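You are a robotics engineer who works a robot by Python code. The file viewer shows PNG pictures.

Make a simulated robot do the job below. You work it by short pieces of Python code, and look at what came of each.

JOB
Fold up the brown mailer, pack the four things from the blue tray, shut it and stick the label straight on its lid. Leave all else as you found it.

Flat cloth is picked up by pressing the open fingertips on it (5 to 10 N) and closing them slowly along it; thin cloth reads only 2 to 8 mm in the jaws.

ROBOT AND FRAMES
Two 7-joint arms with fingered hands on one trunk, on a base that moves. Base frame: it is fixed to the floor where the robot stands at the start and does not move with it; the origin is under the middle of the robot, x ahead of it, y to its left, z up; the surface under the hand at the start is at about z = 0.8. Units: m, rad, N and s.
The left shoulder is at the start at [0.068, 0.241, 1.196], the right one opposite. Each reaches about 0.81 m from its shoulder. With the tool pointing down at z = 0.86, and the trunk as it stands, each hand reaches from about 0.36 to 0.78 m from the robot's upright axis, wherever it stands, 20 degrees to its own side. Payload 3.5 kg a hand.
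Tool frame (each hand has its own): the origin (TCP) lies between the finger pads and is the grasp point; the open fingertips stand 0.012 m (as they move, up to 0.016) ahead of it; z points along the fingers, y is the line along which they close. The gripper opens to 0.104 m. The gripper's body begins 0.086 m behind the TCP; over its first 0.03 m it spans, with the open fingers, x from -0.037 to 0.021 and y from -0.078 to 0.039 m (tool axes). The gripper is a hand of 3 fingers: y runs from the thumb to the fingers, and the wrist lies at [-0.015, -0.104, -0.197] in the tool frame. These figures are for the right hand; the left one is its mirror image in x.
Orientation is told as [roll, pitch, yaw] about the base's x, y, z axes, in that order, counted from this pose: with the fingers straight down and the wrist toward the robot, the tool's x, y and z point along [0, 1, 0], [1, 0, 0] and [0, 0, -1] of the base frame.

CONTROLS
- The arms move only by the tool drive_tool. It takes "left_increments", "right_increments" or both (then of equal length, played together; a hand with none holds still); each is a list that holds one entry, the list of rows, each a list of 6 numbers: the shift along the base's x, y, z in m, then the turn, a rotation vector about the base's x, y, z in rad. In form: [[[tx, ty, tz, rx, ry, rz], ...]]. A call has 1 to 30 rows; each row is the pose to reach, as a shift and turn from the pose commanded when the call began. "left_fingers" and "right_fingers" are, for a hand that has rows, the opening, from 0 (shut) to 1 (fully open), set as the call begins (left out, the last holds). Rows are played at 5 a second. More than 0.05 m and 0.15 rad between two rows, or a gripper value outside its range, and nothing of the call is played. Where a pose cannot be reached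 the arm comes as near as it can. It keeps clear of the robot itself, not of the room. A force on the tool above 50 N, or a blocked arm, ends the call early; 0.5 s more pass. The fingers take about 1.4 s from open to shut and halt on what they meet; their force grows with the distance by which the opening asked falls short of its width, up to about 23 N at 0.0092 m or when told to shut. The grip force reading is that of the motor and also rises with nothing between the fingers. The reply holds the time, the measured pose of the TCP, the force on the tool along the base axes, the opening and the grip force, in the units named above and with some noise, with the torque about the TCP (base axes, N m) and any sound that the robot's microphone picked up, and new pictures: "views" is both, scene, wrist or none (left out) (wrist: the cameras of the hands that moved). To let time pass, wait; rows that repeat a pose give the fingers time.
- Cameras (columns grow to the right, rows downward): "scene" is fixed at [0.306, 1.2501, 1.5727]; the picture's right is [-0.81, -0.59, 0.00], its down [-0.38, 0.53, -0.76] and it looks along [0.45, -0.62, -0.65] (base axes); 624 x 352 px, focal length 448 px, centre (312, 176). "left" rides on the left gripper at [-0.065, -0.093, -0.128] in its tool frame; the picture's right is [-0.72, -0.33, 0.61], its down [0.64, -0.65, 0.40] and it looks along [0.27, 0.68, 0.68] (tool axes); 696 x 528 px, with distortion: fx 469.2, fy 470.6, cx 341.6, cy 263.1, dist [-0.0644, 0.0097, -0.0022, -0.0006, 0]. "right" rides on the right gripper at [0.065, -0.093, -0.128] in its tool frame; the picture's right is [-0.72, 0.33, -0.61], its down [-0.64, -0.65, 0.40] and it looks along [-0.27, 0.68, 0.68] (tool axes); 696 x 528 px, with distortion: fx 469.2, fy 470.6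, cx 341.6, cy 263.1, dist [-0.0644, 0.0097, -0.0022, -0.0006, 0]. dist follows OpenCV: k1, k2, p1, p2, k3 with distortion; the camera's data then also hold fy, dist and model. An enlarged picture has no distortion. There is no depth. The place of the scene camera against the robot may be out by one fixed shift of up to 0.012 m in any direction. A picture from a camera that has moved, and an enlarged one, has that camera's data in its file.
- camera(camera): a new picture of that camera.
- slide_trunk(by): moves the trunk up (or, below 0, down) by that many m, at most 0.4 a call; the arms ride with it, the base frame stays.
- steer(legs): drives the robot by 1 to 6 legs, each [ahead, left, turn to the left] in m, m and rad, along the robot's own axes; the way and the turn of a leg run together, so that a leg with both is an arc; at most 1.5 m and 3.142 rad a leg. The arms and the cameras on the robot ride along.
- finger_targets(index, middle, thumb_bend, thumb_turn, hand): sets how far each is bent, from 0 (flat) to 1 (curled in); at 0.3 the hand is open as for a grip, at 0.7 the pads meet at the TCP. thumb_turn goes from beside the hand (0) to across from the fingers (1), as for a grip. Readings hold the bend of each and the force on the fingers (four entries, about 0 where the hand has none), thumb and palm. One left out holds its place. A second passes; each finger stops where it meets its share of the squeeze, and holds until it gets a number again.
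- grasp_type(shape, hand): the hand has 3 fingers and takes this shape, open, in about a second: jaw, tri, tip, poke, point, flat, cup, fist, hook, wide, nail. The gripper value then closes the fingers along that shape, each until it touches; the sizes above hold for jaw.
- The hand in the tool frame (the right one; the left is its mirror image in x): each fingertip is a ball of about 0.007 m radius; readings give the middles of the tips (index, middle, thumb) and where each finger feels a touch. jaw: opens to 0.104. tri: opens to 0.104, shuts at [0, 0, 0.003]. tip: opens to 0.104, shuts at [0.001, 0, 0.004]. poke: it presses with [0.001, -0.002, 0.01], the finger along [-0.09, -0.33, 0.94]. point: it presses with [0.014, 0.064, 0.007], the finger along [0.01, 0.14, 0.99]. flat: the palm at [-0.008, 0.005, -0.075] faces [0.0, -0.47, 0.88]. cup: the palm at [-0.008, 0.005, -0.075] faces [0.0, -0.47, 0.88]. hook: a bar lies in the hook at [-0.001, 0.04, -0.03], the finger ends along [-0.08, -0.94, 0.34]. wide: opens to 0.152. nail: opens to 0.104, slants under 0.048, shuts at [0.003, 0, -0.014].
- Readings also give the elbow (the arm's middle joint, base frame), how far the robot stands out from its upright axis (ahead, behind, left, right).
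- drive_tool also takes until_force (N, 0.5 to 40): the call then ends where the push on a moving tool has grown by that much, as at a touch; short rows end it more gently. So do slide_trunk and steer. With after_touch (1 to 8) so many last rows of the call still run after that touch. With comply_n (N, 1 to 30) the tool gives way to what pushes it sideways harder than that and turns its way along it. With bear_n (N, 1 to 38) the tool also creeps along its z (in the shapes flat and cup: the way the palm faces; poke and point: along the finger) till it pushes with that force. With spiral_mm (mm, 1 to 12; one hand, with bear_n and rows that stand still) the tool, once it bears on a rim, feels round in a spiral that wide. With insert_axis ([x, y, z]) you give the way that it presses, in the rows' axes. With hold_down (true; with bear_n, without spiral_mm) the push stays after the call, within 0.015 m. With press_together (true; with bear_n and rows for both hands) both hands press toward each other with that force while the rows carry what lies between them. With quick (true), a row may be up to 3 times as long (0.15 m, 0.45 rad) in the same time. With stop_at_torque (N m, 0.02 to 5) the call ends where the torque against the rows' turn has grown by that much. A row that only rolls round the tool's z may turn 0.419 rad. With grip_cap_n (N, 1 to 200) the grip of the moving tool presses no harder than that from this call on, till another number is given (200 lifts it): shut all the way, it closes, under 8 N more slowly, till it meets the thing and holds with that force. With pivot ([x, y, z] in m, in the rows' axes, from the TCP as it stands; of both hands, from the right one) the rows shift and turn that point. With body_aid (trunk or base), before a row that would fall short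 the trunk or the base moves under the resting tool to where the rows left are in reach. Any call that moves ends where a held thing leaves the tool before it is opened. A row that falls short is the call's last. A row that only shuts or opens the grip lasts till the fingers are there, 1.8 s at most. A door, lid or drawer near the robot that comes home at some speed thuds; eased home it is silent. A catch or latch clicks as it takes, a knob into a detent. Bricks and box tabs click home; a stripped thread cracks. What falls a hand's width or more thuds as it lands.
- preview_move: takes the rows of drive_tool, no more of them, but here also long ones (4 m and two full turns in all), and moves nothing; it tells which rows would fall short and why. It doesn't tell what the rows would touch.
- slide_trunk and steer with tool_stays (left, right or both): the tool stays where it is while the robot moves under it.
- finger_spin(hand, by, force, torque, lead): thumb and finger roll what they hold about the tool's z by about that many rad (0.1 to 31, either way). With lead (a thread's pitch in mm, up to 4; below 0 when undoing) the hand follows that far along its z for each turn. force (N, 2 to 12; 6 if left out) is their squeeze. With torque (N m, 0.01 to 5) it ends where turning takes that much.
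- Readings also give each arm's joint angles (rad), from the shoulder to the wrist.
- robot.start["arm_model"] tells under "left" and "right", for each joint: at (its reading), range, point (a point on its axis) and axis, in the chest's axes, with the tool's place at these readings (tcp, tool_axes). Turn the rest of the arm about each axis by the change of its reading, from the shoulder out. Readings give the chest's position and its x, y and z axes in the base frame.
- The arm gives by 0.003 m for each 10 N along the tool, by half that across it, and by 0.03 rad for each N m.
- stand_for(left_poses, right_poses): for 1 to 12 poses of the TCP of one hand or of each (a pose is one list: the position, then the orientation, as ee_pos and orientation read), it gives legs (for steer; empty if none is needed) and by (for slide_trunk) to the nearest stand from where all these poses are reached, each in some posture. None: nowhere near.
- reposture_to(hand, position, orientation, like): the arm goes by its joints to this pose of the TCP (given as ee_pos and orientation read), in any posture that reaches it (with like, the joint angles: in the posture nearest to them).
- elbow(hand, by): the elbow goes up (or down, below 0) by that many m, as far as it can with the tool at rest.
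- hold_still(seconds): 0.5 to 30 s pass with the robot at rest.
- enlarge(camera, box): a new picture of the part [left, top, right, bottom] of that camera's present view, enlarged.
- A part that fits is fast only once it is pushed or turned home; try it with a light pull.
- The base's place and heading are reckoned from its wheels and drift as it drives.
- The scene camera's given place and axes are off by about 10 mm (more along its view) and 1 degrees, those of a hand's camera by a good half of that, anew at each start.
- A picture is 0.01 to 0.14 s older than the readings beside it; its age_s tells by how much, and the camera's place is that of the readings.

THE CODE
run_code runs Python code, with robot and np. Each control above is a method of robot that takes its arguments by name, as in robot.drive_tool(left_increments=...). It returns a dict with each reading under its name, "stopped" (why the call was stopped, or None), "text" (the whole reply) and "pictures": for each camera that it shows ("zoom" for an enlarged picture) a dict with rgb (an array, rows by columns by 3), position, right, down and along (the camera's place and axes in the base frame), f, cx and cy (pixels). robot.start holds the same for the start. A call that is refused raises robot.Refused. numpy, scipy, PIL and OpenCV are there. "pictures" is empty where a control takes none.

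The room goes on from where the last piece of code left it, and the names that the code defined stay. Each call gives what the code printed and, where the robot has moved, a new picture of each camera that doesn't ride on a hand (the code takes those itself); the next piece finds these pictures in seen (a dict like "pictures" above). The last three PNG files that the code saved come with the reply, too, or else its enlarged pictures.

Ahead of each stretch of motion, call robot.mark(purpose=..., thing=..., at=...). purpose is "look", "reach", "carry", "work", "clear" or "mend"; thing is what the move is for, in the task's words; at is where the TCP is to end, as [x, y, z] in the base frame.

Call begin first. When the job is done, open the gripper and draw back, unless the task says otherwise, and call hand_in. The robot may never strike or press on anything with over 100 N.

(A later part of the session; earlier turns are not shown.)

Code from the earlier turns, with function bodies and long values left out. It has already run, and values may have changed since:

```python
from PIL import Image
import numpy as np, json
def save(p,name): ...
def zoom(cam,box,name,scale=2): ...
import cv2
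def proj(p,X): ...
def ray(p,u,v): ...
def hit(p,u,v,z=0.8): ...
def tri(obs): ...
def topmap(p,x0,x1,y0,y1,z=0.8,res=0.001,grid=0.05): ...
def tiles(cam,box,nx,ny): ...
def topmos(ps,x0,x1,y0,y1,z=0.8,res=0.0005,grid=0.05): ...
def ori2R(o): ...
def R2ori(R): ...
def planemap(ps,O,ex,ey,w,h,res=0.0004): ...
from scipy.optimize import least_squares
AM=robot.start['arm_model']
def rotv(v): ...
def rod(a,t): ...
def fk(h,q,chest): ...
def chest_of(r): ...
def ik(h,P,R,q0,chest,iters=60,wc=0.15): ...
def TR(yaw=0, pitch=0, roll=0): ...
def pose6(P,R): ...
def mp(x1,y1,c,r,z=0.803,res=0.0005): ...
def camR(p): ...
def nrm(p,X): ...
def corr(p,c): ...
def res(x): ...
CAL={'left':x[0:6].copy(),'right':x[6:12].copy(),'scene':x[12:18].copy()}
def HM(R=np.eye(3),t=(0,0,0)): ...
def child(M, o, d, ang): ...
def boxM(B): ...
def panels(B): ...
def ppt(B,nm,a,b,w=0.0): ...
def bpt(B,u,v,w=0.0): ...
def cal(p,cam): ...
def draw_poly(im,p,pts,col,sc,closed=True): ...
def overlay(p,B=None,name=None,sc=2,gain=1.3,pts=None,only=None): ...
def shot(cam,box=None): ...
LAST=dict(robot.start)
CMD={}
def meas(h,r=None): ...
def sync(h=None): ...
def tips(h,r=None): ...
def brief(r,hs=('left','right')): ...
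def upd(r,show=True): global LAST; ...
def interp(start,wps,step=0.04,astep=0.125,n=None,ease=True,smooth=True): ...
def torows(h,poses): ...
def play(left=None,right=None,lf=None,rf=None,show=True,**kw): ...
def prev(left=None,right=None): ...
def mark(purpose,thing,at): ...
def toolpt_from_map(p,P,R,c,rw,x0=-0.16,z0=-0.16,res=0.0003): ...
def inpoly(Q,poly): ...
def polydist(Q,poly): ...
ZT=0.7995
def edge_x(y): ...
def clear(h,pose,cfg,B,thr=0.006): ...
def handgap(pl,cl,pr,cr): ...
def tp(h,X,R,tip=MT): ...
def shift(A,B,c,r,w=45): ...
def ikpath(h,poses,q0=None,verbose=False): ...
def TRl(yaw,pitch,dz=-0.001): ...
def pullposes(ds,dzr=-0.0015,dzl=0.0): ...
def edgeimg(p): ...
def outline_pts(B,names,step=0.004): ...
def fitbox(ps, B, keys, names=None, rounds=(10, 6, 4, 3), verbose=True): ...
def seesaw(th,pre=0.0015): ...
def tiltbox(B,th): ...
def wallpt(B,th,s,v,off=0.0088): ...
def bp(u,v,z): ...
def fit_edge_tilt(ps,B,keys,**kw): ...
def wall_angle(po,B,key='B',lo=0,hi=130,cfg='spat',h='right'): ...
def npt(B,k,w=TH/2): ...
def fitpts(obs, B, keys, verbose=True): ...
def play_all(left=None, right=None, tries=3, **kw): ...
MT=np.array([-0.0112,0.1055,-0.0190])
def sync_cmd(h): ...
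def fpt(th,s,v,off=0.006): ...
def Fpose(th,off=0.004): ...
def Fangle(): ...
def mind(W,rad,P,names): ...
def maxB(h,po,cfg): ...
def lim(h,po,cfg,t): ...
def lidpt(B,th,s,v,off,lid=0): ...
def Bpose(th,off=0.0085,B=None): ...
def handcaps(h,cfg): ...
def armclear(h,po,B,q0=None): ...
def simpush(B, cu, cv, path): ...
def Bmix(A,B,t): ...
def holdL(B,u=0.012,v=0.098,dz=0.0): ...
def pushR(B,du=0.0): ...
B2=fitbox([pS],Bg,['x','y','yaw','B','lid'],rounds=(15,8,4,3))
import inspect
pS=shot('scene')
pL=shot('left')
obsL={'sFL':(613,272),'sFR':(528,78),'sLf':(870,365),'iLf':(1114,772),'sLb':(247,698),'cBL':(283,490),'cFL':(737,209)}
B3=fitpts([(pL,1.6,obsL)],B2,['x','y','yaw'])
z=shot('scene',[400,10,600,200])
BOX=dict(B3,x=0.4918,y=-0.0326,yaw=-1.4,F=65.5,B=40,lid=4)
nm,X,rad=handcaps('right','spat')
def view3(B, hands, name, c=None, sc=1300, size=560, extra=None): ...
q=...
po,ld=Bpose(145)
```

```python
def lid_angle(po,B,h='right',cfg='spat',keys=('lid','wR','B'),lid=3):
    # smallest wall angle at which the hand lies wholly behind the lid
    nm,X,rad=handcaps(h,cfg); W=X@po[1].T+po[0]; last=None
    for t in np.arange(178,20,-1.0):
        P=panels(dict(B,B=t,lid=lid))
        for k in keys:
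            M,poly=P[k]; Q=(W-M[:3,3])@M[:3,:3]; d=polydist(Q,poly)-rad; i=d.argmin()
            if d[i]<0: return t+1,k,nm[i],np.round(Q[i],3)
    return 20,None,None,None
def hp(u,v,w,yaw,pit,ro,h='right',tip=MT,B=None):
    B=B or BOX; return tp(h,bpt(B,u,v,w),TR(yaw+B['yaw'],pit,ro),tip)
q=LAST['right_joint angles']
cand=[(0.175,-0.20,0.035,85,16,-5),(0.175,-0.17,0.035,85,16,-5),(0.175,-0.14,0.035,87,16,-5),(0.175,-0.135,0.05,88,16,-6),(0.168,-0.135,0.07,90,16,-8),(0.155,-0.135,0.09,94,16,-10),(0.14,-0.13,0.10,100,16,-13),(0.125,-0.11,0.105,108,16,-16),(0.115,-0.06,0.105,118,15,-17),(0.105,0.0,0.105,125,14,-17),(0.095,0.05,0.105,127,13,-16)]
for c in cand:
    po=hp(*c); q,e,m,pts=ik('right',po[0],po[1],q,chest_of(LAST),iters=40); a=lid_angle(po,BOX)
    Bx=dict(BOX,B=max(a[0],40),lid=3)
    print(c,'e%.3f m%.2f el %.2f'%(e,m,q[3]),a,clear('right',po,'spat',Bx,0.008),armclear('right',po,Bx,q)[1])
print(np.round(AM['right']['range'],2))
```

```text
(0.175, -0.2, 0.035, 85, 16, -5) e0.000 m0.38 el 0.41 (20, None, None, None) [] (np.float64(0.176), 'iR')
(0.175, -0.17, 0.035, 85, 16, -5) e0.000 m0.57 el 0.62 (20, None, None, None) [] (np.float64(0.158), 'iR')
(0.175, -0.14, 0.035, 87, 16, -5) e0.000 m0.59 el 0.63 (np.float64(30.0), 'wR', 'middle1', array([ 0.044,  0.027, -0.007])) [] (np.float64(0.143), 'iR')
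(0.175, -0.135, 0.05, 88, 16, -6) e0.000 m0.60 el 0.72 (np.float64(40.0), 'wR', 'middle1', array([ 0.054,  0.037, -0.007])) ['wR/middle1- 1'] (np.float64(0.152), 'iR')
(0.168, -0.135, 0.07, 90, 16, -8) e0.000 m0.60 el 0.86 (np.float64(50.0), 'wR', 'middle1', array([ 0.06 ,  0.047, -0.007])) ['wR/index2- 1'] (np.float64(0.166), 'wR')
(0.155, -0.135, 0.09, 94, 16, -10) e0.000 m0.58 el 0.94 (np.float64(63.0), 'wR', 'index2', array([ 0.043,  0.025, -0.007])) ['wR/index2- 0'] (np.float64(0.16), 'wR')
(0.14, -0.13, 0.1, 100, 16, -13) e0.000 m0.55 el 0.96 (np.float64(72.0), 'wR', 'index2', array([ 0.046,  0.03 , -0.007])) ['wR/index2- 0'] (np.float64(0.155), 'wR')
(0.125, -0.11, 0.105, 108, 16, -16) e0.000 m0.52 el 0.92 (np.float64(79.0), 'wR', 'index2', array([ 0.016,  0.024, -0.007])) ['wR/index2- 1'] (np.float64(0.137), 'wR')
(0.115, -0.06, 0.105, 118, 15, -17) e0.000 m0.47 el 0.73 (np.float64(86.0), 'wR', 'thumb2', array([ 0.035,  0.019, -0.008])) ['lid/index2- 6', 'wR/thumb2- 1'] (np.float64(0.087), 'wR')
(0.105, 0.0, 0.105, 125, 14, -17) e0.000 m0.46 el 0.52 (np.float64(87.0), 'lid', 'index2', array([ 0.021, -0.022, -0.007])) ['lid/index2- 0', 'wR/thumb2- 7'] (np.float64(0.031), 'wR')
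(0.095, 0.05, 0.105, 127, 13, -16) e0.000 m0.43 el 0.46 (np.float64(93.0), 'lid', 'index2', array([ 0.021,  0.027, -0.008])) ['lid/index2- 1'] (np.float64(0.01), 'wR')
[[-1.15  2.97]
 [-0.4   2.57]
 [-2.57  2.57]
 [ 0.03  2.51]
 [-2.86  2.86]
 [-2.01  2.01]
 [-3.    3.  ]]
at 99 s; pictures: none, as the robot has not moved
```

```python
planB=[(90,0.110,0.02,127,14,-17,7),(96,0.110,0.052,127,13,-16,10),(105,0.108,0.068,126,11,-15,11),(115,0.105,0.070,124,8,-13,11),(125,0.102,0.068,120,3,-10,10),(140,0.098,0.055,112,-4,-4,8),(155,0.094,0.04,104,-10,0,4),(165,0.092,0.03,100,-12,0,-4),(176,0.09,0.03,98,-14,0,-20)]
wpA=[hp(-0.122,-0.205,0.025,58,18,0),hp(-0.085,-0.248,0.055,66,17,0),hp(0.05,-0.245,0.06,76,16,-2),hp(0.160,-0.21,0.04,85,16,-5),hp(0.174,-0.155,0.036,87,16,-5)]
wpB=[hp(0.175,-0.135,0.05,89,16,-6),hp(0.167,-0.133,0.07,94,16,-9),hp(0.153,-0.132,0.088,102,16,-13),hp(0.136,-0.125,0.10,113,16,-17),hp(0.121,-0.095,0.104,123,16,-19),hp(0.110,-0.04,0.105,127,15,-18),Bpose(90)[0],Bpose(96)[0]]
pathA=interp(CMD['right'],wpA+wpB,step=0.036,astep=0.11)
pathC=[Bpose(t)[0] for t in (100,104,108,112,116,120,124,127)]
q=LAST['right_joint angles']
for i,po in enumerate(pathA+pathC):
    q,e,m,pts=ik('right',po[0],po[1],q,chest_of(LAST),iters=25); X=po[0]+po[1]@MT; uvw=(np.linalg.inv(boxM(BOX))@np.r_[X,1])[:3]
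    a=lid_angle(po,BOX) if uvw[1]>-0.19 and uvw[0]>0 else (40,)
    Bx=dict(BOX,B=max(a[0],40),lid=3)
    Mw=panels(Bx)['wR'][0]; th_=(po[0]+po[1]@[0.049,0.018,-0.048]-Mw[:3,3])@Mw[:3,:3]; tt=(po[0]+po[1]@[0.042,0.038,-0.042]-Mw[:3,3])@Mw[:3,:3]
    print(i,np.round(uvw,3),'e%.3f m%.2f'%(e,m),a[:3],clear('right',po,'spat',Bx,0.008),'thumb',np.round(tt,3),np.round(th_[2],3),armclear('right',po,Bx,q)[1][0])
prev(right=pathA)
```

```text
0 [-0.102 -0.139  0.013] e0.000 m0.28 (40,) ['eFR/middle2- 6'] thumb [ 0.052 -0.262  0.197] 0.209 0.171
1 [-0.116 -0.169  0.016] e0.000 m0.32 (40,) [] thumb [ 0.085 -0.268  0.208] 0.219 0.192
2 [-0.121 -0.195  0.022] e0.000 m0.36 (40,) [] thumb [ 0.115 -0.267  0.215] 0.226 0.208
3 [-0.12  -0.219  0.031] e0.000 m0.41 (40,) [] thumb [ 0.142 -0.259  0.22 ] 0.231 0.221
4 [-0.102 -0.241  0.047] e0.000 m0.47 (40,) [] thumb [ 0.169 -0.233  0.218] 0.229 0.231
5 [-0.081 -0.248  0.055] e0.000 m0.54 (40,) [] thumb [ 0.181 -0.21   0.209] 0.219 0.231
6 [-0.056 -0.249  0.058] e0.000 m0.61 (40,) [] thumb [ 0.184 -0.19   0.192] 0.202 0.224
7 [-0.027 -0.249  0.059] e0.000 m0.70 (40,) [] thumb [ 0.186 -0.166  0.172] 0.181 0.22
8 [ 0.004 -0.248  0.06 ] e0.000 m0.70 (40,) [] thumb [ 0.188 -0.141  0.15 ] 0.159 0.218
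9 [ 0.035 -0.246  0.06 ] e0.000 m0.68 (40,) [] thumb [ 0.189 -0.117  0.128] 0.136 0.218
10 [ 0.064 -0.244  0.059] e0.000 m0.64 (40,) [] thumb [ 0.189 -0.095  0.106] 0.114 0.218
11 [ 0.096 -0.238  0.055] e0.000 m0.61 (40,) [] thumb [ 0.185 -0.074  0.079] 0.086 0.211
12 [ 0.127 -0.229  0.049] e0.000 m0.58 (40,) [] thumb [ 0.179 -0.055  0.051] 0.058 0.201
13 [ 0.151 -0.218  0.042] e0.000 m0.55 (40,) [] thumb [ 0.17  -0.04   0.028] 0.035 0.19
14 [ 0.164 -0.202  0.039] e0.000 m0.55 (40,) [] thumb [ 0.155 -0.032  0.015] 0.021 0.179
15 [ 0.172 -0.167  0.036] e0.000 m0.55 (20, None, None) [] thumb [ 0.122 -0.027  0.007] 0.013 0.159
16 [ 0.175 -0.137  0.047] e0.000 m0.61 (np.float64(38.0), 'wR', 'middle1') ['wR/middle1- 5'] thumb [ 0.093 -0.017  0.011] 0.016 0.152
17 [ 0.167 -0.133  0.069] e0.000 m0.57 (np.float64(50.0), 'wR', 'middle1') ['wR/index2- 2'] thumb [ 0.094 -0.002  0.014] 0.019 0.162
18 [ 0.157 -0.132  0.084] e0.000 m0.52 (np.float64(59.0), 'wR', 'index2') ['wR/index2- 1'] thumb [0.097 0.007 0.011] 0.014 0.157
19 [ 0.148 -0.131  0.093] e0.000 m0.47 (np.float64(65.0), 'wR', 'index2') ['wR/index2- 1'] thumb [0.1   0.013 0.007] 0.009 0.154
20 [ 0.139 -0.127  0.099] e0.000 m0.41 (np.float64(70.0), 'wR', 'index2') ['wR/index2- 1'] thumb [0.099 0.016 0.001] 0.001 0.145
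21 [ 0.13  -0.117  0.102] e0.000 m0.25 (np.float64(74.0), 'wR', 'index2') ['wR/index2- 1'] thumb [ 0.091  0.018 -0.004] -0.006 0.124
22 [ 0.122 -0.096  0.104] e0.008 m0.09 (np.float64(78.0), 'wR', 'index2') ['lid/index2- 3', 'wR/index2- 1'] thumb [ 0.072  0.018 -0.01 ] -0.014 0.096
23 [ 0.116 -0.068  0.104] e0.006 m0.32 (np.float64(81.0), 'lid', 'index2') ['lid/index2- 1', 'wR/thumb2- 6'] thumb [ 0.044  0.018 -0.013] -0.018 0.076
24 [ 0.11  -0.036  0.105] e0.005 m0.10 (np.float64(84.0), 'lid', 'index2') ['lid/index2- 1', 'wR/thumb2- 6'] thumb [ 0.012  0.019 -0.015] -0.02 0.047
25 [ 0.105 -0.004  0.111] e0.000 m0.31 (np.float64(87.0), 'lid', 'index2') ['lid/index2- 1'] thumb [-0.019  0.024 -0.015] -0.021 0.033
26 [0.099 0.027 0.118] e0.000 m0.45 (np.float64(90.0), 'lid', 'index2') ['lid/index2- 1'] thumb [-0.05   0.031 -0.015] -0.02 0.023
27 [0.09  0.058 0.119] e0.000 m0.51 (np.float64(95.0), 'lid', 'index2') ['lid/index2- 2'] thumb [-0.081  0.033 -0.016] -0.021 0.015
28 [0.082 0.074 0.118] e0.000 m0.52 (np.float64(99.0), 'lid', 'index2') ['lid/index2- 2'] thumb [-0.097  0.033 -0.016] -0.021 0.016
29 [0.075 0.081 0.116] e0.000 m0.55 (np.float64(103.0), 'lid', 'index2') ['lid/index2- 1'] thumb [-0.104  0.033 -0.015] -0.021 0.018
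30 [0.067 0.089 0.114] e0.000 m0.57 (np.float64(107.0), 'lid', 'index2') ['lid/index2- 1'] thumb [-0.112  0.033 -0.015] -0.02 0.023
31 [0.061 0.091 0.11 ] e0.000 m0.60 (np.float64(111.0), 'lid', 'index2') ['lid/index2- 1'] thumb [-0.114  0.034 -0.015] -0.02 0.03
32 [0.054 0.092 0.106] e0.000 m0.62 (np.float64(115.0), 'lid', 'index2') ['lid/index2- 1'] thumb [-0.115  0.034 -0.016] -0.02 0.039
33 [0.048 0.092 0.102] e0.000 m0.65 (np.float64(119.0), 'lid', 'index2') ['lid/index2- 1'] thumb [-0.115  0.034 -0.016] -0.021 0.048
34 [0.043 0.091 0.097] e0.000 m0.68 (np.float64(123.0), 'lid', 'index2') ['lid/index2- 2'] thumb [-0.115  0.036 -0.017] -0.022 0.06
35 [0.039 0.09  0.091] e0.000 m0.71 (np.float64(126.0), 'lid', 'index2') ['lid/index2- 0'] thumb [-0.114  0.038 -0.016] -0.021 0.07
36 [0.036 0.088 0.087] e0.000 m0.73 (np.float64(129.0), 'lid', 'index2') ['lid/index2- 0'] thumb [-0.113  0.039 -0.017] -0.022 0.079
right hand would fall short: row 23, 24, 25 (row 23: the arm is stretched; short by 0.026 m and 0.105 rad; another posture of the arm reaches the last pose; with body_aid the robot looks for a place from which the rows are in reach)
right fingertips at the last pose, as now bent (base frame): [[0.565, 0.018, 0.912], [0.578, 0.04, 0.919], [0.575, -0.043, 0.914]]
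at 99 s; pictures: scene
```

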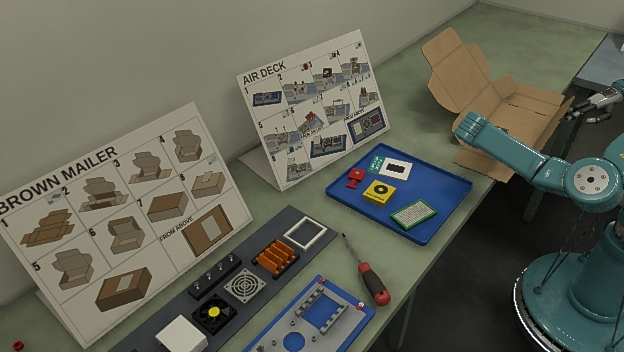

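```python
wpB=[hp(0.175,-0.135,0.05,88,16,-6),hp(0.167,-0.133,0.07,91,16,-8),hp(0.151,-0.132,0.09,97,16,-11),hp(0.128,-0.131,0.104,106,16,-15),hp(0.108,-0.122,0.109,118,15,-18),hp(0.100,-0.085,0.110,124,14,-18),hp(0.098,-0.02,0.112,125,14,-18),hp(0.095,0.04,0.116,126,13,-17),Bpose(97)[0]]
pathA=interp(CMD['right'],wpA+wpB,step=0.037,astep=0.115)
pathC=[Bpose(t)[0] for t in (101,105,109,113,117,121,124,127)]
q=LAST['right_joint angles']
for i,po in enumerate(pathA):
    q,e,m,pts=ik('right',po[0],po[1],q,chest_of(LAST),iters=25); X=po[0]+po[1]@MT; uvw=(np.linalg.inv(boxM(BOX))@np.r_[X,1])[:3]
    if i<15: continue
    a=lid_angle(po,BOX); Bx=dict(BOX,B=max(a[0],40),lid=3)
    Mw=panels(Bx)['wR'][0]; tt=(po[0]+po[1]@[0.042,0.038,-0.042]-Mw[:3,3])@Mw[:3,:3]
    print(i,np.round(uvw,3),'e%.3f el%.2f'%(e,q[3]),a[:3],clear('right',po,'spat',Bx,0.008),'thumb',np.round(tt,3),armclear('right',po,Bx,q)[1][0])
print(len(pathA)); prev(right=pathA)
```

```text
15 [ 0.175 -0.144  0.04 ] e0.000 el0.64 (np.float64(32.0), 'wR', 'middle1') [] thumb [ 0.1   -0.022  0.007] 0.15
16 [ 0.167 -0.133  0.07 ] e0.000 el0.83 (np.float64(51.0), 'wR', 'index2') ['wR/index2- 1'] thumb [ 0.092 -0.003  0.017] 0.163
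17 [ 0.151 -0.132  0.09 ] e0.000 el0.89 (np.float64(65.0), 'wR', 'index2') ['wR/index2- 1'] thumb [0.095 0.011 0.014] 0.157
18 [ 0.134 -0.131  0.101] e0.000 el0.91 (np.float64(75.0), 'wR', 'index2') ['wR/index2- 1'] thumb [0.099 0.017 0.009] 0.157
19 [ 0.122 -0.13   0.106] e0.000 el0.85 (np.float64(81.0), 'wR', 'index2') ['wR/index2- 2'] thumb [0.101 0.02  0.004] 0.153
20 [ 0.112 -0.125  0.108] e0.000 el0.77 (np.float64(85.0), 'wR', 'index2') ['wR/index2- 0'] thumb [ 0.099  0.021 -0.001] 0.145
21 [ 0.104 -0.107  0.11 ] e0.000 el0.70 (np.float64(89.0), 'wR', 'index2') ['wR/index2- 1'] thumb [ 0.082  0.022 -0.008] 0.124
22 [ 0.1   -0.072  0.11 ] e0.000 el0.68 (np.float64(90.0), 'lid', 'index2') ['lid/index2- 0', 'wR/thumb2- 5'] thumb [ 0.049  0.023 -0.011] 0.094
23 [ 0.099 -0.039  0.111] e0.000 el0.70 (np.float64(91.0), 'lid', 'index2') ['lid/index2- 1', 'wR/thumb2- 3'] thumb [ 0.016  0.024 -0.012] 0.07
24 [ 0.097 -0.006  0.113] e0.000 el0.70 (np.float64(91.0), 'lid', 'index2') ['lid/index2- 0', 'wR/thumb2- 5'] thumb [-0.017  0.026 -0.012] 0.046
25 [0.096 0.027 0.115] e0.000 el0.68 (np.float64(92.0), 'lid', 'index2') ['lid/index2- 1'] thumb [-0.051  0.029 -0.013] 0.027
26 [0.089 0.059 0.117] e0.000 el0.67 (np.float64(95.0), 'lid', 'index2') ['lid/index2- 1'] thumb [-0.082  0.032 -0.014] 0.016
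27 [0.08  0.076 0.118] e0.000 el0.72 (np.float64(100.0), 'lid', 'index2') ['lid/index2- 1'] thumb [-0.099  0.033 -0.016] 0.018
28
every row is in reach
right fingertips at the last pose, as now bent (base frame): [[0.564, 0.019, 0.911], [0.576, 0.041, 0.918], [0.573, -0.041, 0.913]]
at 99 s; pictures: scene
```

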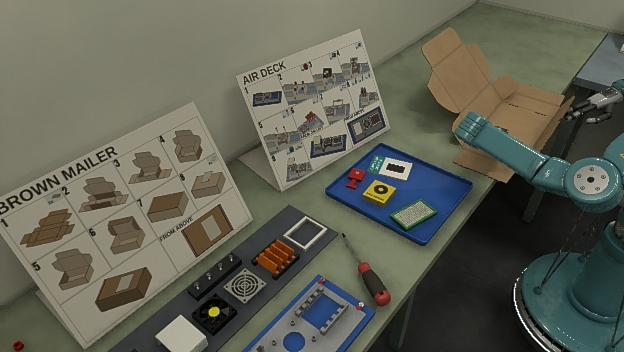

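```python
wpB=[hp(0.175,-0.135,0.05,88,16,-6),hp(0.167,-0.133,0.07,91,16,-8),hp(0.151,-0.132,0.09,97,16,-11),hp(0.128,-0.131,0.104,106,16,-15),hp(0.109,-0.122,0.109,120,15,-18),hp(0.101,-0.085,0.110,127,14,-18),hp(0.099,-0.02,0.112,128,14,-18),hp(0.096,0.04,0.116,127,13,-17),Bpose(97)[0]]
tgt=holdL(BOX,0.008,0.098,0.001)
print(np.round(tgt[0]-CMD['left'][0],4))
mark('reach','brown mailer',tgt[0])
rows=interp(CMD['left'],[tgt],n=3,ease=False)
r=play(left=rows+[tgt]*7,bear_n=26,hold_down=True,insert_axis=[0,0,-1])
print(sync_cmd('left')); print(np.round(tips('left'),4))
```

```text
[-0.0159 -0.0047 -0.024 ]
t 101.3 stopped: None [('left_mean force', [0.44, 3.37, 18.04]), ('right_mean force', [-0.04, -0.22, -0.11])]
  extra: ['left_still pressing with: 26', 'left_touch: [[-0.0113, 0.098, -0.024], [0.0124, 0.1121, -0.0242], -]', "left joints allow a turn about the tool's z of: [2.094, -2.967]"]
  left [0.4805, 0.1616, 0.7507] [ -9.5 -16.3 -83.4] F [-1.2, 3.3, 21.3] T [-2.29, -0.35, 0.01] w 0.0517 g 11.3 ff [10.8, 11.1, 0.0, 0.0, 0.0, 0.0]
  right [0.3302, -0.2166, 0.7625] [ -0.2 -18.3  50.3] F [-0.2, -0.5, -1.3] T [0.02, 0.0, -0.01] w 0.0463 g 0.1 ff [0.1, 0.0, 0.0, 0.0, 0.0, 0.1]
[-0.0038  0.0016 -0.0126]
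[[0.4835 0.0745 0.8075]
 [0.5069 0.063  0.8076]
 [0.4529 0.1328 0.8161]]
at 101 s; pictures: scene
```

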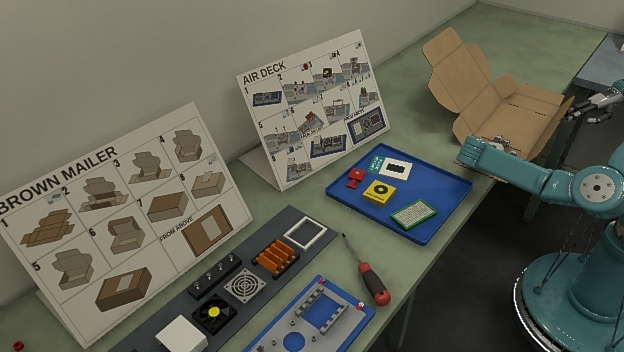

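```python
pathA=interp(CMD['right'],wpA+wpB,step=0.037,astep=0.115)
print(len(pathA))
mark('reach','brown mailer',pathA[15][0])
r=play_all(right=pathA[:16])
pR=shot('right'); overlay(pR,BOX,'r.png',1.3)
print(np.round(tips('right'),4))
```

```text
28
t 105.0 stopped: None []
  extra: ['left_still pressing with: 26', 'left_touch: [[-0.0115, 0.1001, -0.0279], [0.0106, 0.1133, -0.0278], -]', "right joints allow a turn about the tool's z of: [3.84, -0.175]"]
  left [0.4794, 0.1609, 0.7461] [ -9.4 -16.8 -83.4] F [-1.5, 6.1, 22.5] T [-2.59, -0.42, -0.05] w 0.0525 g 11.5 ff [12.7, 11.4, 0.0, 0.0, 0.0, 0.0]
  right [0.6493, -0.2695, 0.7983] [ -5.9 -15.8  86.3] F [0.3, 0.0, -1.0] T [0.01, 0.05, -0.01] w 0.0467 g 0.0 ff [0.0, 0.0, 0.0, 0.0, 0.0, 0.1]
[[ 0.6411 -0.1842  0.8415]
 [ 0.6647 -0.1741  0.8453]
 [ 0.6126 -0.2383  0.8448]]
at 105 s; pictures: scene, r.png
```

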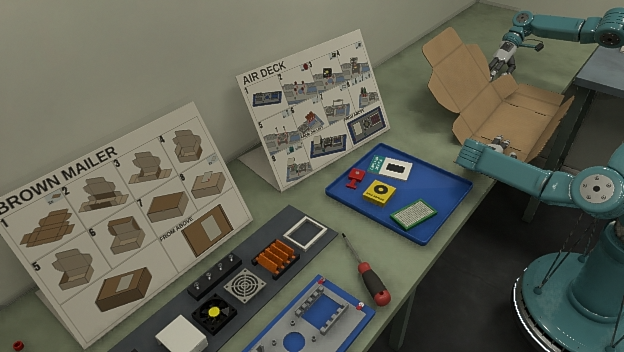

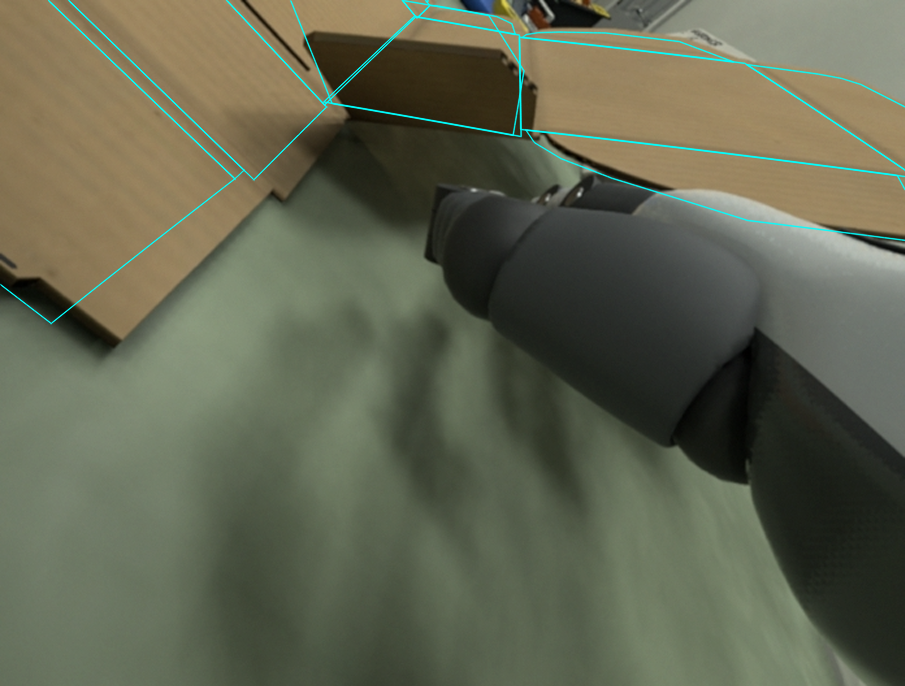

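```python
z=shot('scene',[400,10,600,200]); overlay(z,BOX,'z.png',1.6)
pL=shot('left'); overlay(pL,BOX,'l.png',1.5)
print(CAL)
```

```text
{'left': array([ 0.0006,  0.001 ,  0.0024, -0.    ,  0.0011, -0.0061]), 'right': array([ 0.0021, -0.0004, -0.002 , -0.012 , -0.0038,  0.006 ]), 'scene': array([ 0.003 ,  0.0018,  0.0008,  0.0057, -0.0137, -0.0081])}
at 105 s; pictures: z.png, l.png
```

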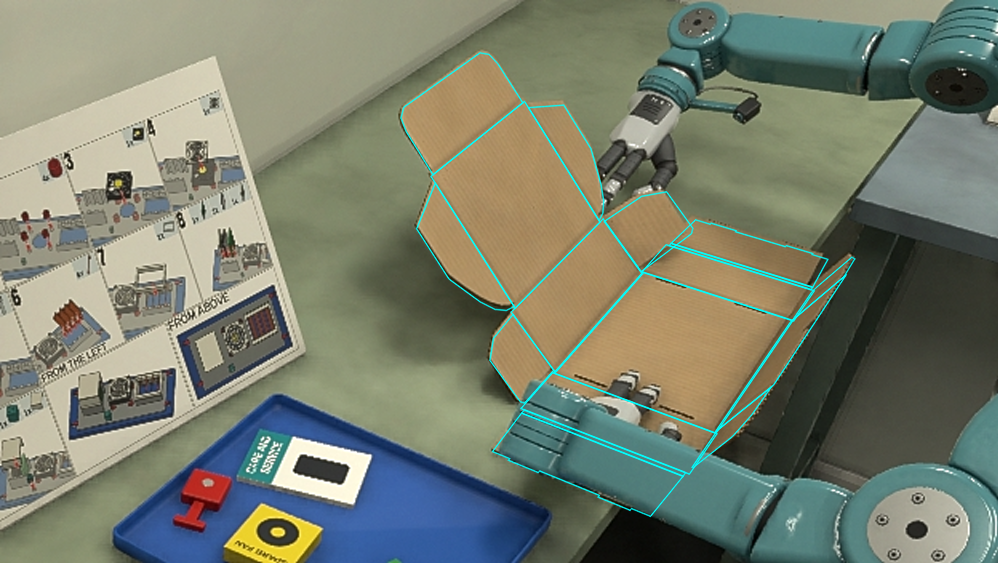

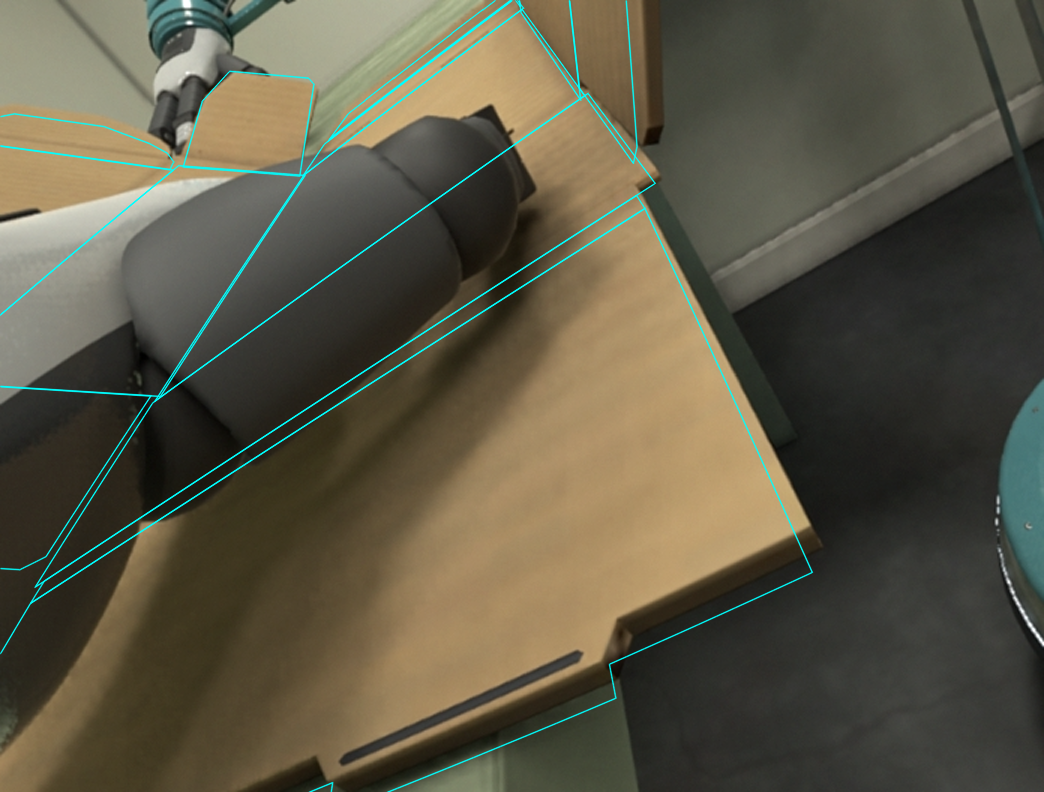

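```python
T=list(tips('right'))+list(tips('left'))
z=shot('scene',[500,10,580,80]); overlay(z,None,'z.png',1.3,pts=T)
zl=shot('left',[60,0,260,130]); overlay(zl,None,'l.png',1.3,pts=T)
overlay(pR,None,'r.png',1.5,pts=T)
```

```text
at 105 s; pictures: z.png, l.png, r.png
```

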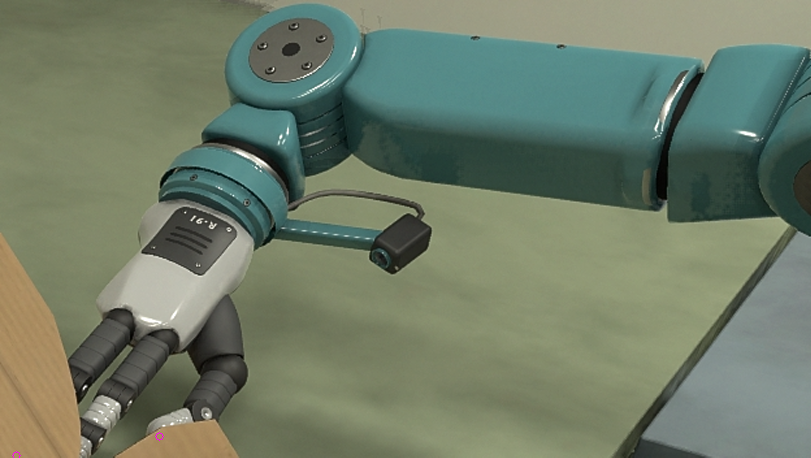

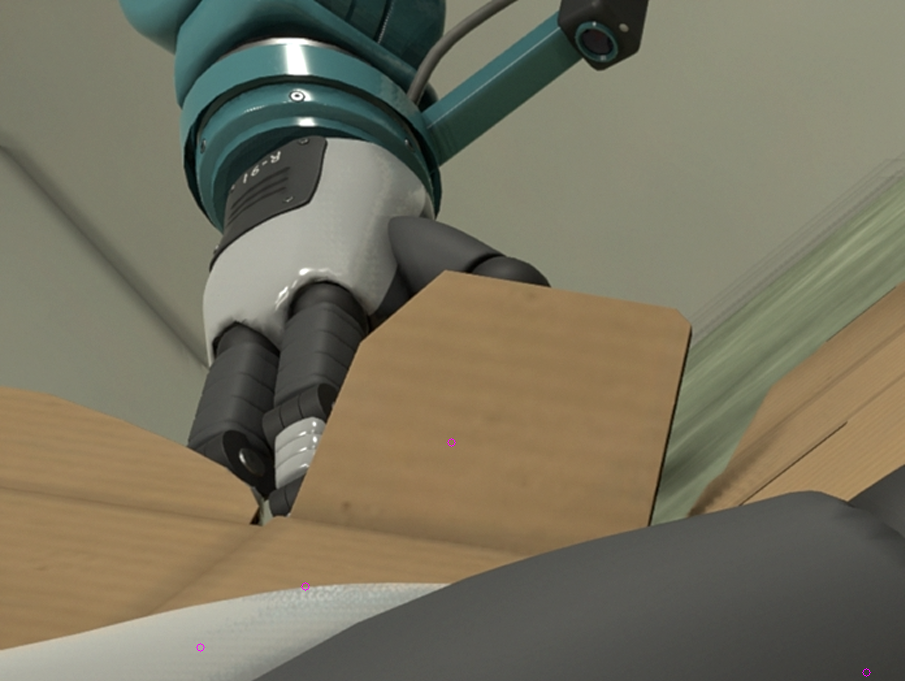

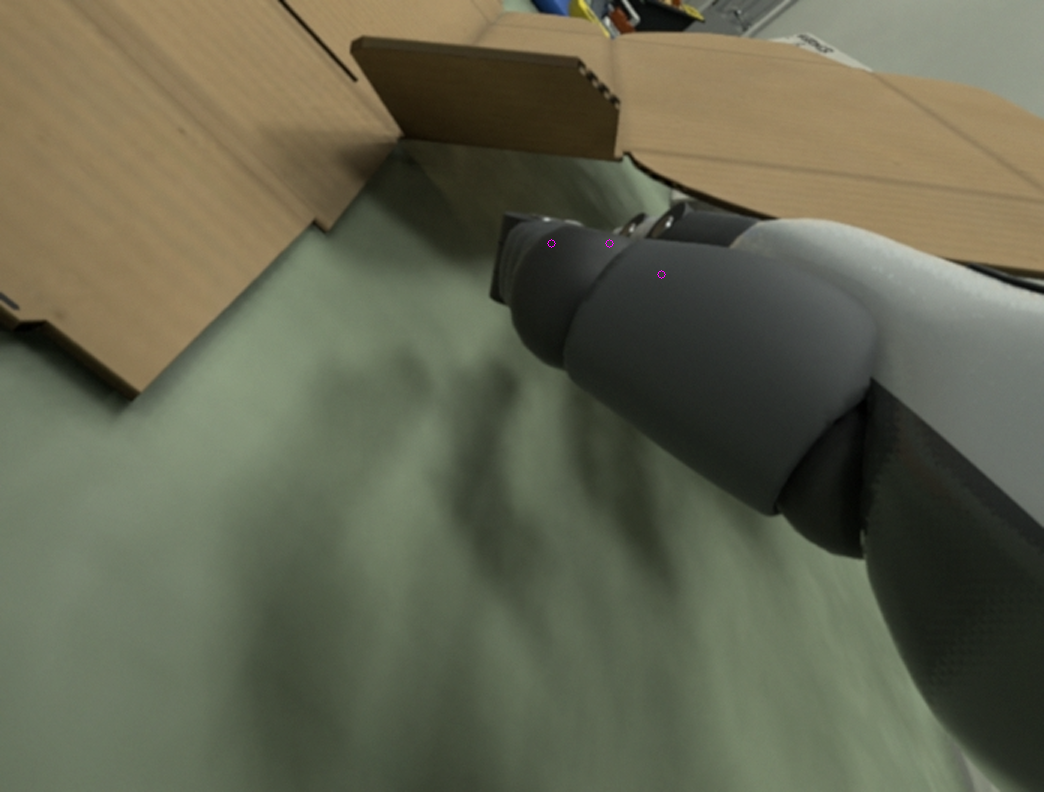

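```python
us=lambda uv,s:(np.array(uv)+0.5)/s-0.5
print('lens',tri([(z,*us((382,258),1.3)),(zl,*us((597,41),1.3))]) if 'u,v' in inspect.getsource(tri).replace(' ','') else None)
print('reported',pR['raw']['position'],'cal',pR['position'])
print('proj reported',(proj(z,pR['raw']['position'])[0]+0.5)*1.3,(proj(zl,pR['raw']['position'])[0]+0.5)*1.3)
obs={'iRb':(137,393),'sRb':(327,230),'cBR':(402,139),'BtR':(620,156),'eBR1':(579,60),'eBR3':(360,40)}
def fitcam(p,s,obs,B,prior=(0.004,0.012)):
    def f(c):
        q=corr(p['raw'],c); o=[]
        for k,uv in obs.items():
            a,zz=proj(q,npt(B,k)); o+=list((a-us(uv,s))*zz/p['f']*1000)
        return np.r_[o,c[:3]/prior[0],c[3:]/prior[1]]
    so=least_squares(f,np.zeros(6)); print(np.round(so.x,4),np.round(np.linalg.norm(so.fun[:-6].reshape(-1,2),axis=1),1)); return so.x
cR=fitcam(pR,1.5,obs,BOX,(0.01,0.02))
q=corr(pR['raw'],cR); print(q['position']-pR['raw']['position']); overlay(q,BOX,'r.png',1.5,pts=T)
```

```text
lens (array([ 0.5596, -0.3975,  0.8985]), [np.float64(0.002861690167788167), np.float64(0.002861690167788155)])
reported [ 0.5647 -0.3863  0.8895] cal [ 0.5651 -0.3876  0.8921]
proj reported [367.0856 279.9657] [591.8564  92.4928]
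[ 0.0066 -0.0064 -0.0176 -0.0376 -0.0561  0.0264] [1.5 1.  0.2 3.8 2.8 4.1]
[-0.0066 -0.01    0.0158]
at 105 s; pictures: r.png
```

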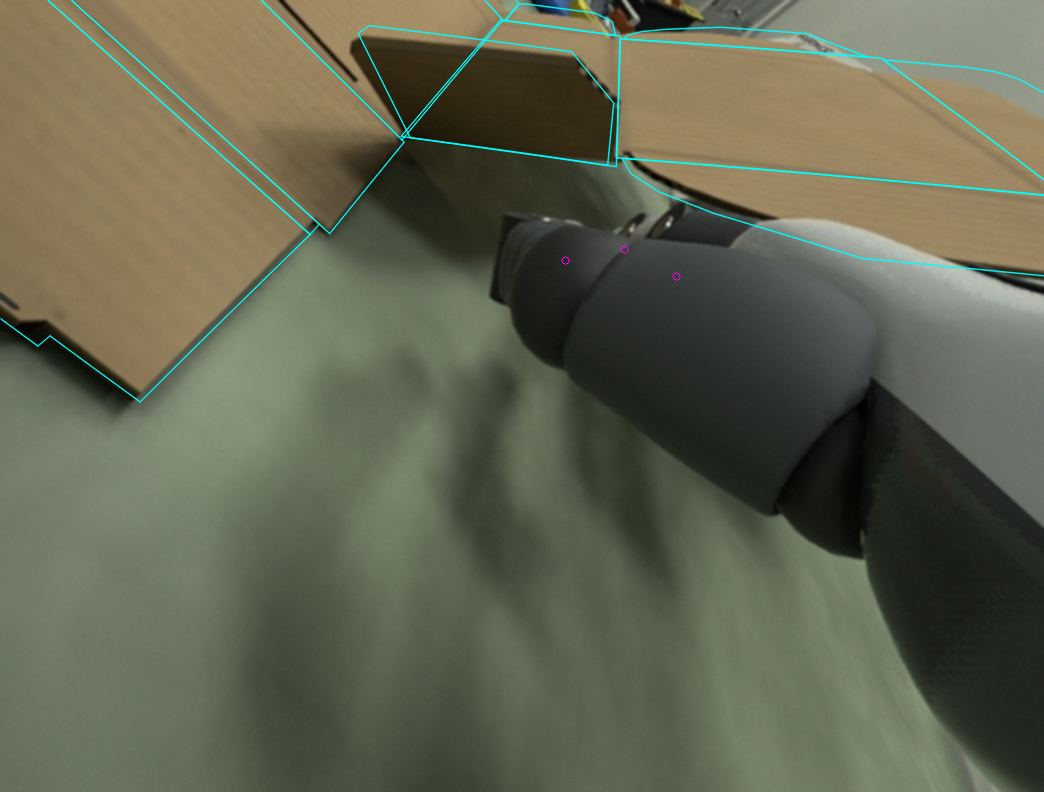

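```python
ROBS=[(pR['raw'],us(uv,1.5),npt(BOX,k),k) for k,uv in obs.items()]
pathC=[Bpose(t)[0] for t in (101,105,109,113,117,121,124,127)]
mark('work','brown mailer',pathC[-1][0])
r=play_all(right=pathA[16:]+pathC)
print(np.round(tips('right'),4)); print(np.round(tips('left'),4))
z=shot('scene',[400,10,600,200]); overlay(z,dict(BOX,B=125,lid=10,eBR=0),'z.png',1.6)
pL=shot('left'); overlay(pL,dict(BOX,B=125,lid=10,eBR=0),'l.png',1.3)
pR=shot('right'); overlay(pR,None,'r.png',1.3)
```

```text
t 109.6 stopped: None []
  extra: ['left_still pressing with: 26', 'left_touch: [[-0.0108, 0.1028, -0.0336], [0.0116, 0.1159, -0.033], [-0.0392, 0.0391, -0.049]]', 'right_touch: [[0.0137, 0.1011, -0.0199], -, -]', "right joints allow a turn about the tool's z of: [2.094, -1.92]"]
  left [0.4773, 0.1605, 0.7397] [ -9.2 -16.7 -83.7] F [-3.3, 5.4, 24.6] T [-2.5, -0.49, -0.16] w 0.0553 g 12.4 ff [9.4, 12.7, 0.0, 0.0, 2.3, 0.1]
  right [0.5717, -0.0415, 0.8652] [ -9.4  -2.2 117.5] F [0.4, 1.5, 0.6] T [0.08, 0.11, -0.13] w 0.0477 g 1.0 ff [1.7, 0.0, 0.0, 0.1, 0.0, 0.0]
[[ 0.5176  0.0349  0.8883]
 [ 0.5305  0.0549  0.889 ]
 [ 0.5176 -0.0258  0.9012]]
[[0.4814 0.0709 0.8075]
 [0.505  0.0602 0.8069]
 [0.4494 0.1342 0.8088]]
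at 110 s; pictures: scene, z.png, l.png, r.png
```

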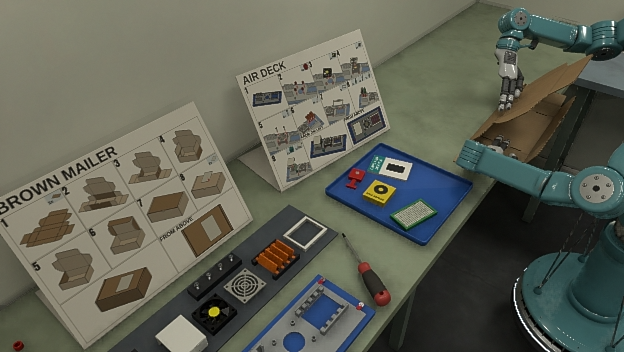

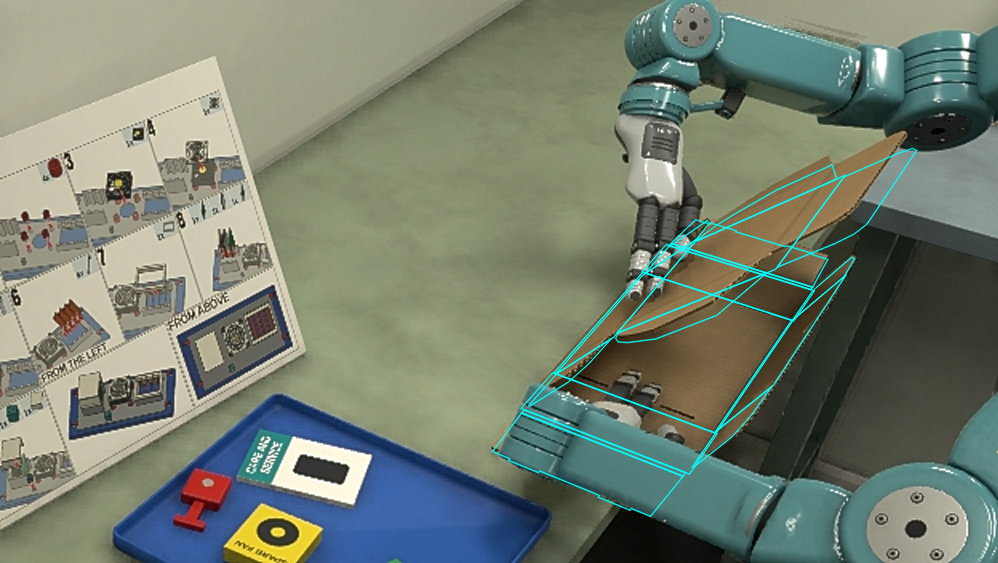

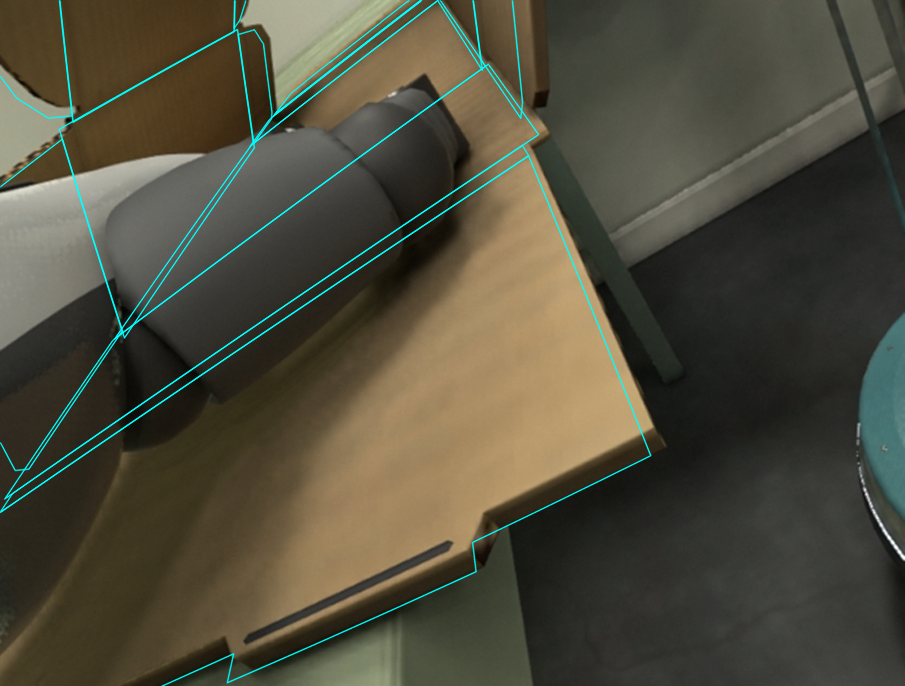

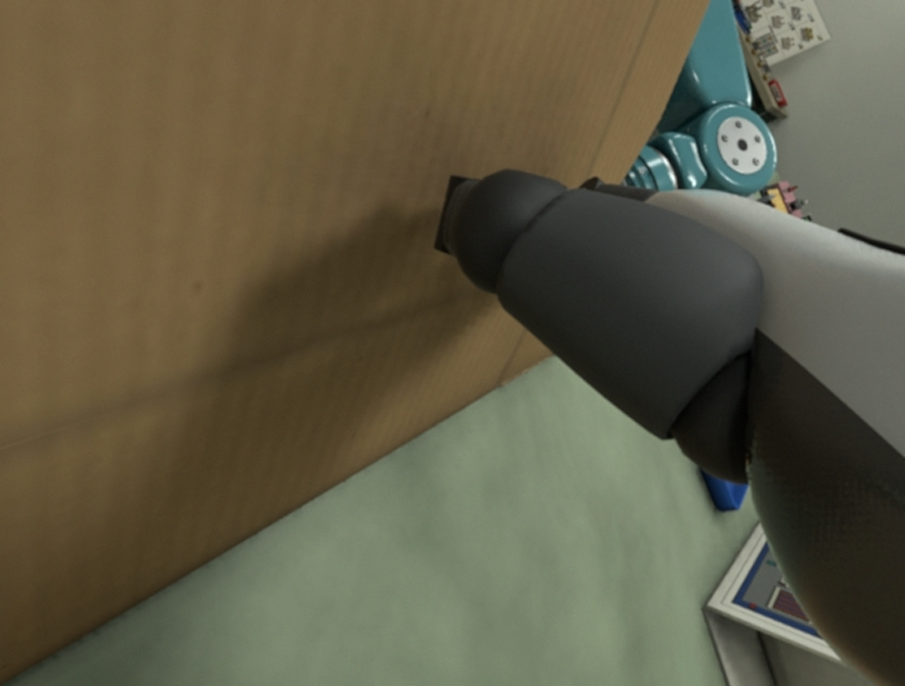

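```python
planB=[(90,0.110,0.02,127,14,-17,4),(96,0.110,0.052,127,13,-16,4),(105,0.108,0.068,126,11,-15,4),(115,0.105,0.070,124,8,-13,5),(127,0.1015,0.066,119,2,-9.2,7),(140,0.098,0.05,112,-4,-4,6),(155,0.094,0.03,104,-10,0,4),(165,0.092,0.02,100,-12,0,-4),(178,0.09,0.02,98,-14,0,-22)]
pS=shot('scene')
print('tray corners',[np.round(hit(pS,*us(uv,2),0.815),3) for uv in ((945,368),(848,489),(651,383),(762,287))])
mark('work','brown mailer',Bpose(141)[0][0])
r=play_all(right=[Bpose(t)[0] for t in (131,136,141)])
print(sync_cmd('left'))
flapL=lambda dz=0.0,B=None: hp(0.022,0.224,0.0085+dz,-84,2,-8,'left',MT,B)
outL=interp(CMD['left'],[holdL(BOX,0.008,0.10,0.002),holdL(BOX,0.006,0.125,0.008),holdL(BOX,0.008,0.19,0.012),flapL(0.010),flapL(-0.006)],step=0.03)
for po in outL: print(np.round(po[0],3),clear('left',po,'spat',dict(BOX,B=142,lid=6,eBR=0),0.008))
print(ikpath('left',outL))
```

```text
tray corners [array([0.493, 0.315, 0.815]), array([0.502, 0.575, 0.815]), array([0.778, 0.562, 0.815]), array([0.769, 0.302, 0.815])]
t 110.7 stopped: None []
  extra: ['left_still pressing with: 26', 'left_touch: [[-0.0114, 0.1003, -0.0291], [0.0116, 0.1138, -0.0285], [-0.04, 0.0409, -0.0418]]', 'right_touch: [[0.0125, 0.1004, -0.021], -, -]', "right joints allow a turn about the tool's z of: [2.269, -2.094]"]
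  left [0.4776, 0.1595, 0.7458] [-10.3 -16.3 -83.9] F [-4.4, 3.7, 31.0] T [-1.92, -0.04, -0.18] w 0.0522 g 15.5 ff [5.3, 8.8, 0.0, 0.0, 16.4, 0.0]
  right [0.5459, -0.0672, 0.8573] [ -3.7   4.  109.7] F [2.3, 2.0, 2.4] T [0.27, 0.16, -0.28] w 0.0489 g 2.1 ff [4.0, 0.0, 0.0, 0.0, 0.0, 0.1]
[-0.0011  0.0031 -0.0158]
[0.477 0.163 0.75 ] ['base/middle1- -7', 'eBL/palm+ 8', 'sL/index1+ -7', 'tL/thumb1+ 1', 'iL/thumb1+ 2', 'TABLE/index2 -7']
[0.477 0.165 0.773] ['base/middle2+ 3', 'eBL/middle0+ 8', 'wL/middle0+ 7', 'TABLE/middle2 6']
[0.475 0.191 0.779] []
[0.476 0.219 0.781] []
[0.478 0.247 0.782] []
[0.486 0.276 0.79 ] []
[0.497 0.294 0.799] []
[0.497 0.294 0.783] ['iL/middle2+ -5', 'TABLE/middle2 -2']
('err 0.0000 margin 0.57 elbow z 0.968', array([ 0.61,  0.88, -0.6 ,  1.34,  1.69, -1.41, -1.37]))
at 111 s; pictures: scene
```

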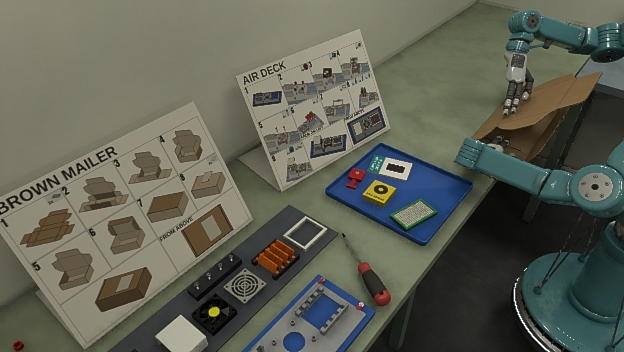

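```python
outL=interp(CMD['left'],[holdL(BOX,0.008,0.10,0.002),holdL(BOX,0.006,0.125,0.008),holdL(BOX,0.008,0.19,0.012),flapL(0.009),flapL(-0.009)],step=0.026)
mark('reach','brown mailer',outL[-1][0])
r=play_all(left=outL)
print(np.round(tips('left'),4))
z=shot('scene',[400,10,620,200]); overlay(z,dict(BOX,B=140,lid=6,eBR=0),'z.png',1.6)
pL=shot('left'); overlay(pL,dict(BOX,B=140,lid=6,eBR=0),'l.png',1.3)
```

```text
t 111.7 stopped: stopped in row 3 (left hand): the held thing left the tool; the commanded pose is now the measured one []
  extra: ['left_touch: [-, [0.0107, 0.1058, -0.0163], -]', 'right_touch: [[0.0153, 0.0988, -0.0193], -, -]', "left joints allow a turn about the tool's z of: [2.269, -2.793]", 'stopped in row 3 (left hand): the held thing left the tool; the commanded pose is now the measured one']
  left [0.4765, 0.1627, 0.7636] [-10.4 -14.2 -83.4] F [-0.5, 0.5, 3.2] T [-0.34, -0.1, 0.0] w 0.0498 g 0.9 ff [0.0, 2.6, 0.0, 0.1, 0.0, 0.0]
  right [0.5482, -0.0679, 0.858] [ -3.5   3.6 109.6] F [1.6, 0.2, 1.7] T [0.2, 0.09, -0.07] w 0.0475 g 1.0 ff [2.3, 0.0, 0.0, 0.0, 0.0, 0.1]
t 113.6 stopped: None []
  extra: ['left_touch: [-, [0.0098, 0.1109, -0.02], -]', 'right_touch: [[0.0154, 0.0985, -0.0195], -, -]', "left joints allow a turn about the tool's z of: [1.92, -3.491]"]
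  left [0.4976, 0.2942, 0.7801] [ -7.3  -1.9 -85.4] F [-0.2, 2.3, 3.8] T [-0.46, -0.07, 0.06] w 0.0509 g 1.7 ff [0.0, 3.7, 0.1, 0.1, 0.0, 0.1]
  right [0.5482, -0.0677, 0.8579] [ -3.7   3.6 109.5] F [0.1, 0.5, 1.6] T [0.2, 0.11, -0.07] w 0.0476 g 1.3 ff [2.3, 0.1, 0.0, 0.1, 0.0, 0.0]
[[0.4967 0.1981 0.809 ]
 [0.5194 0.1865 0.8069]
 [0.4661 0.251  0.8349]]
at 114 s; pictures: scene, z.png, l.png
```

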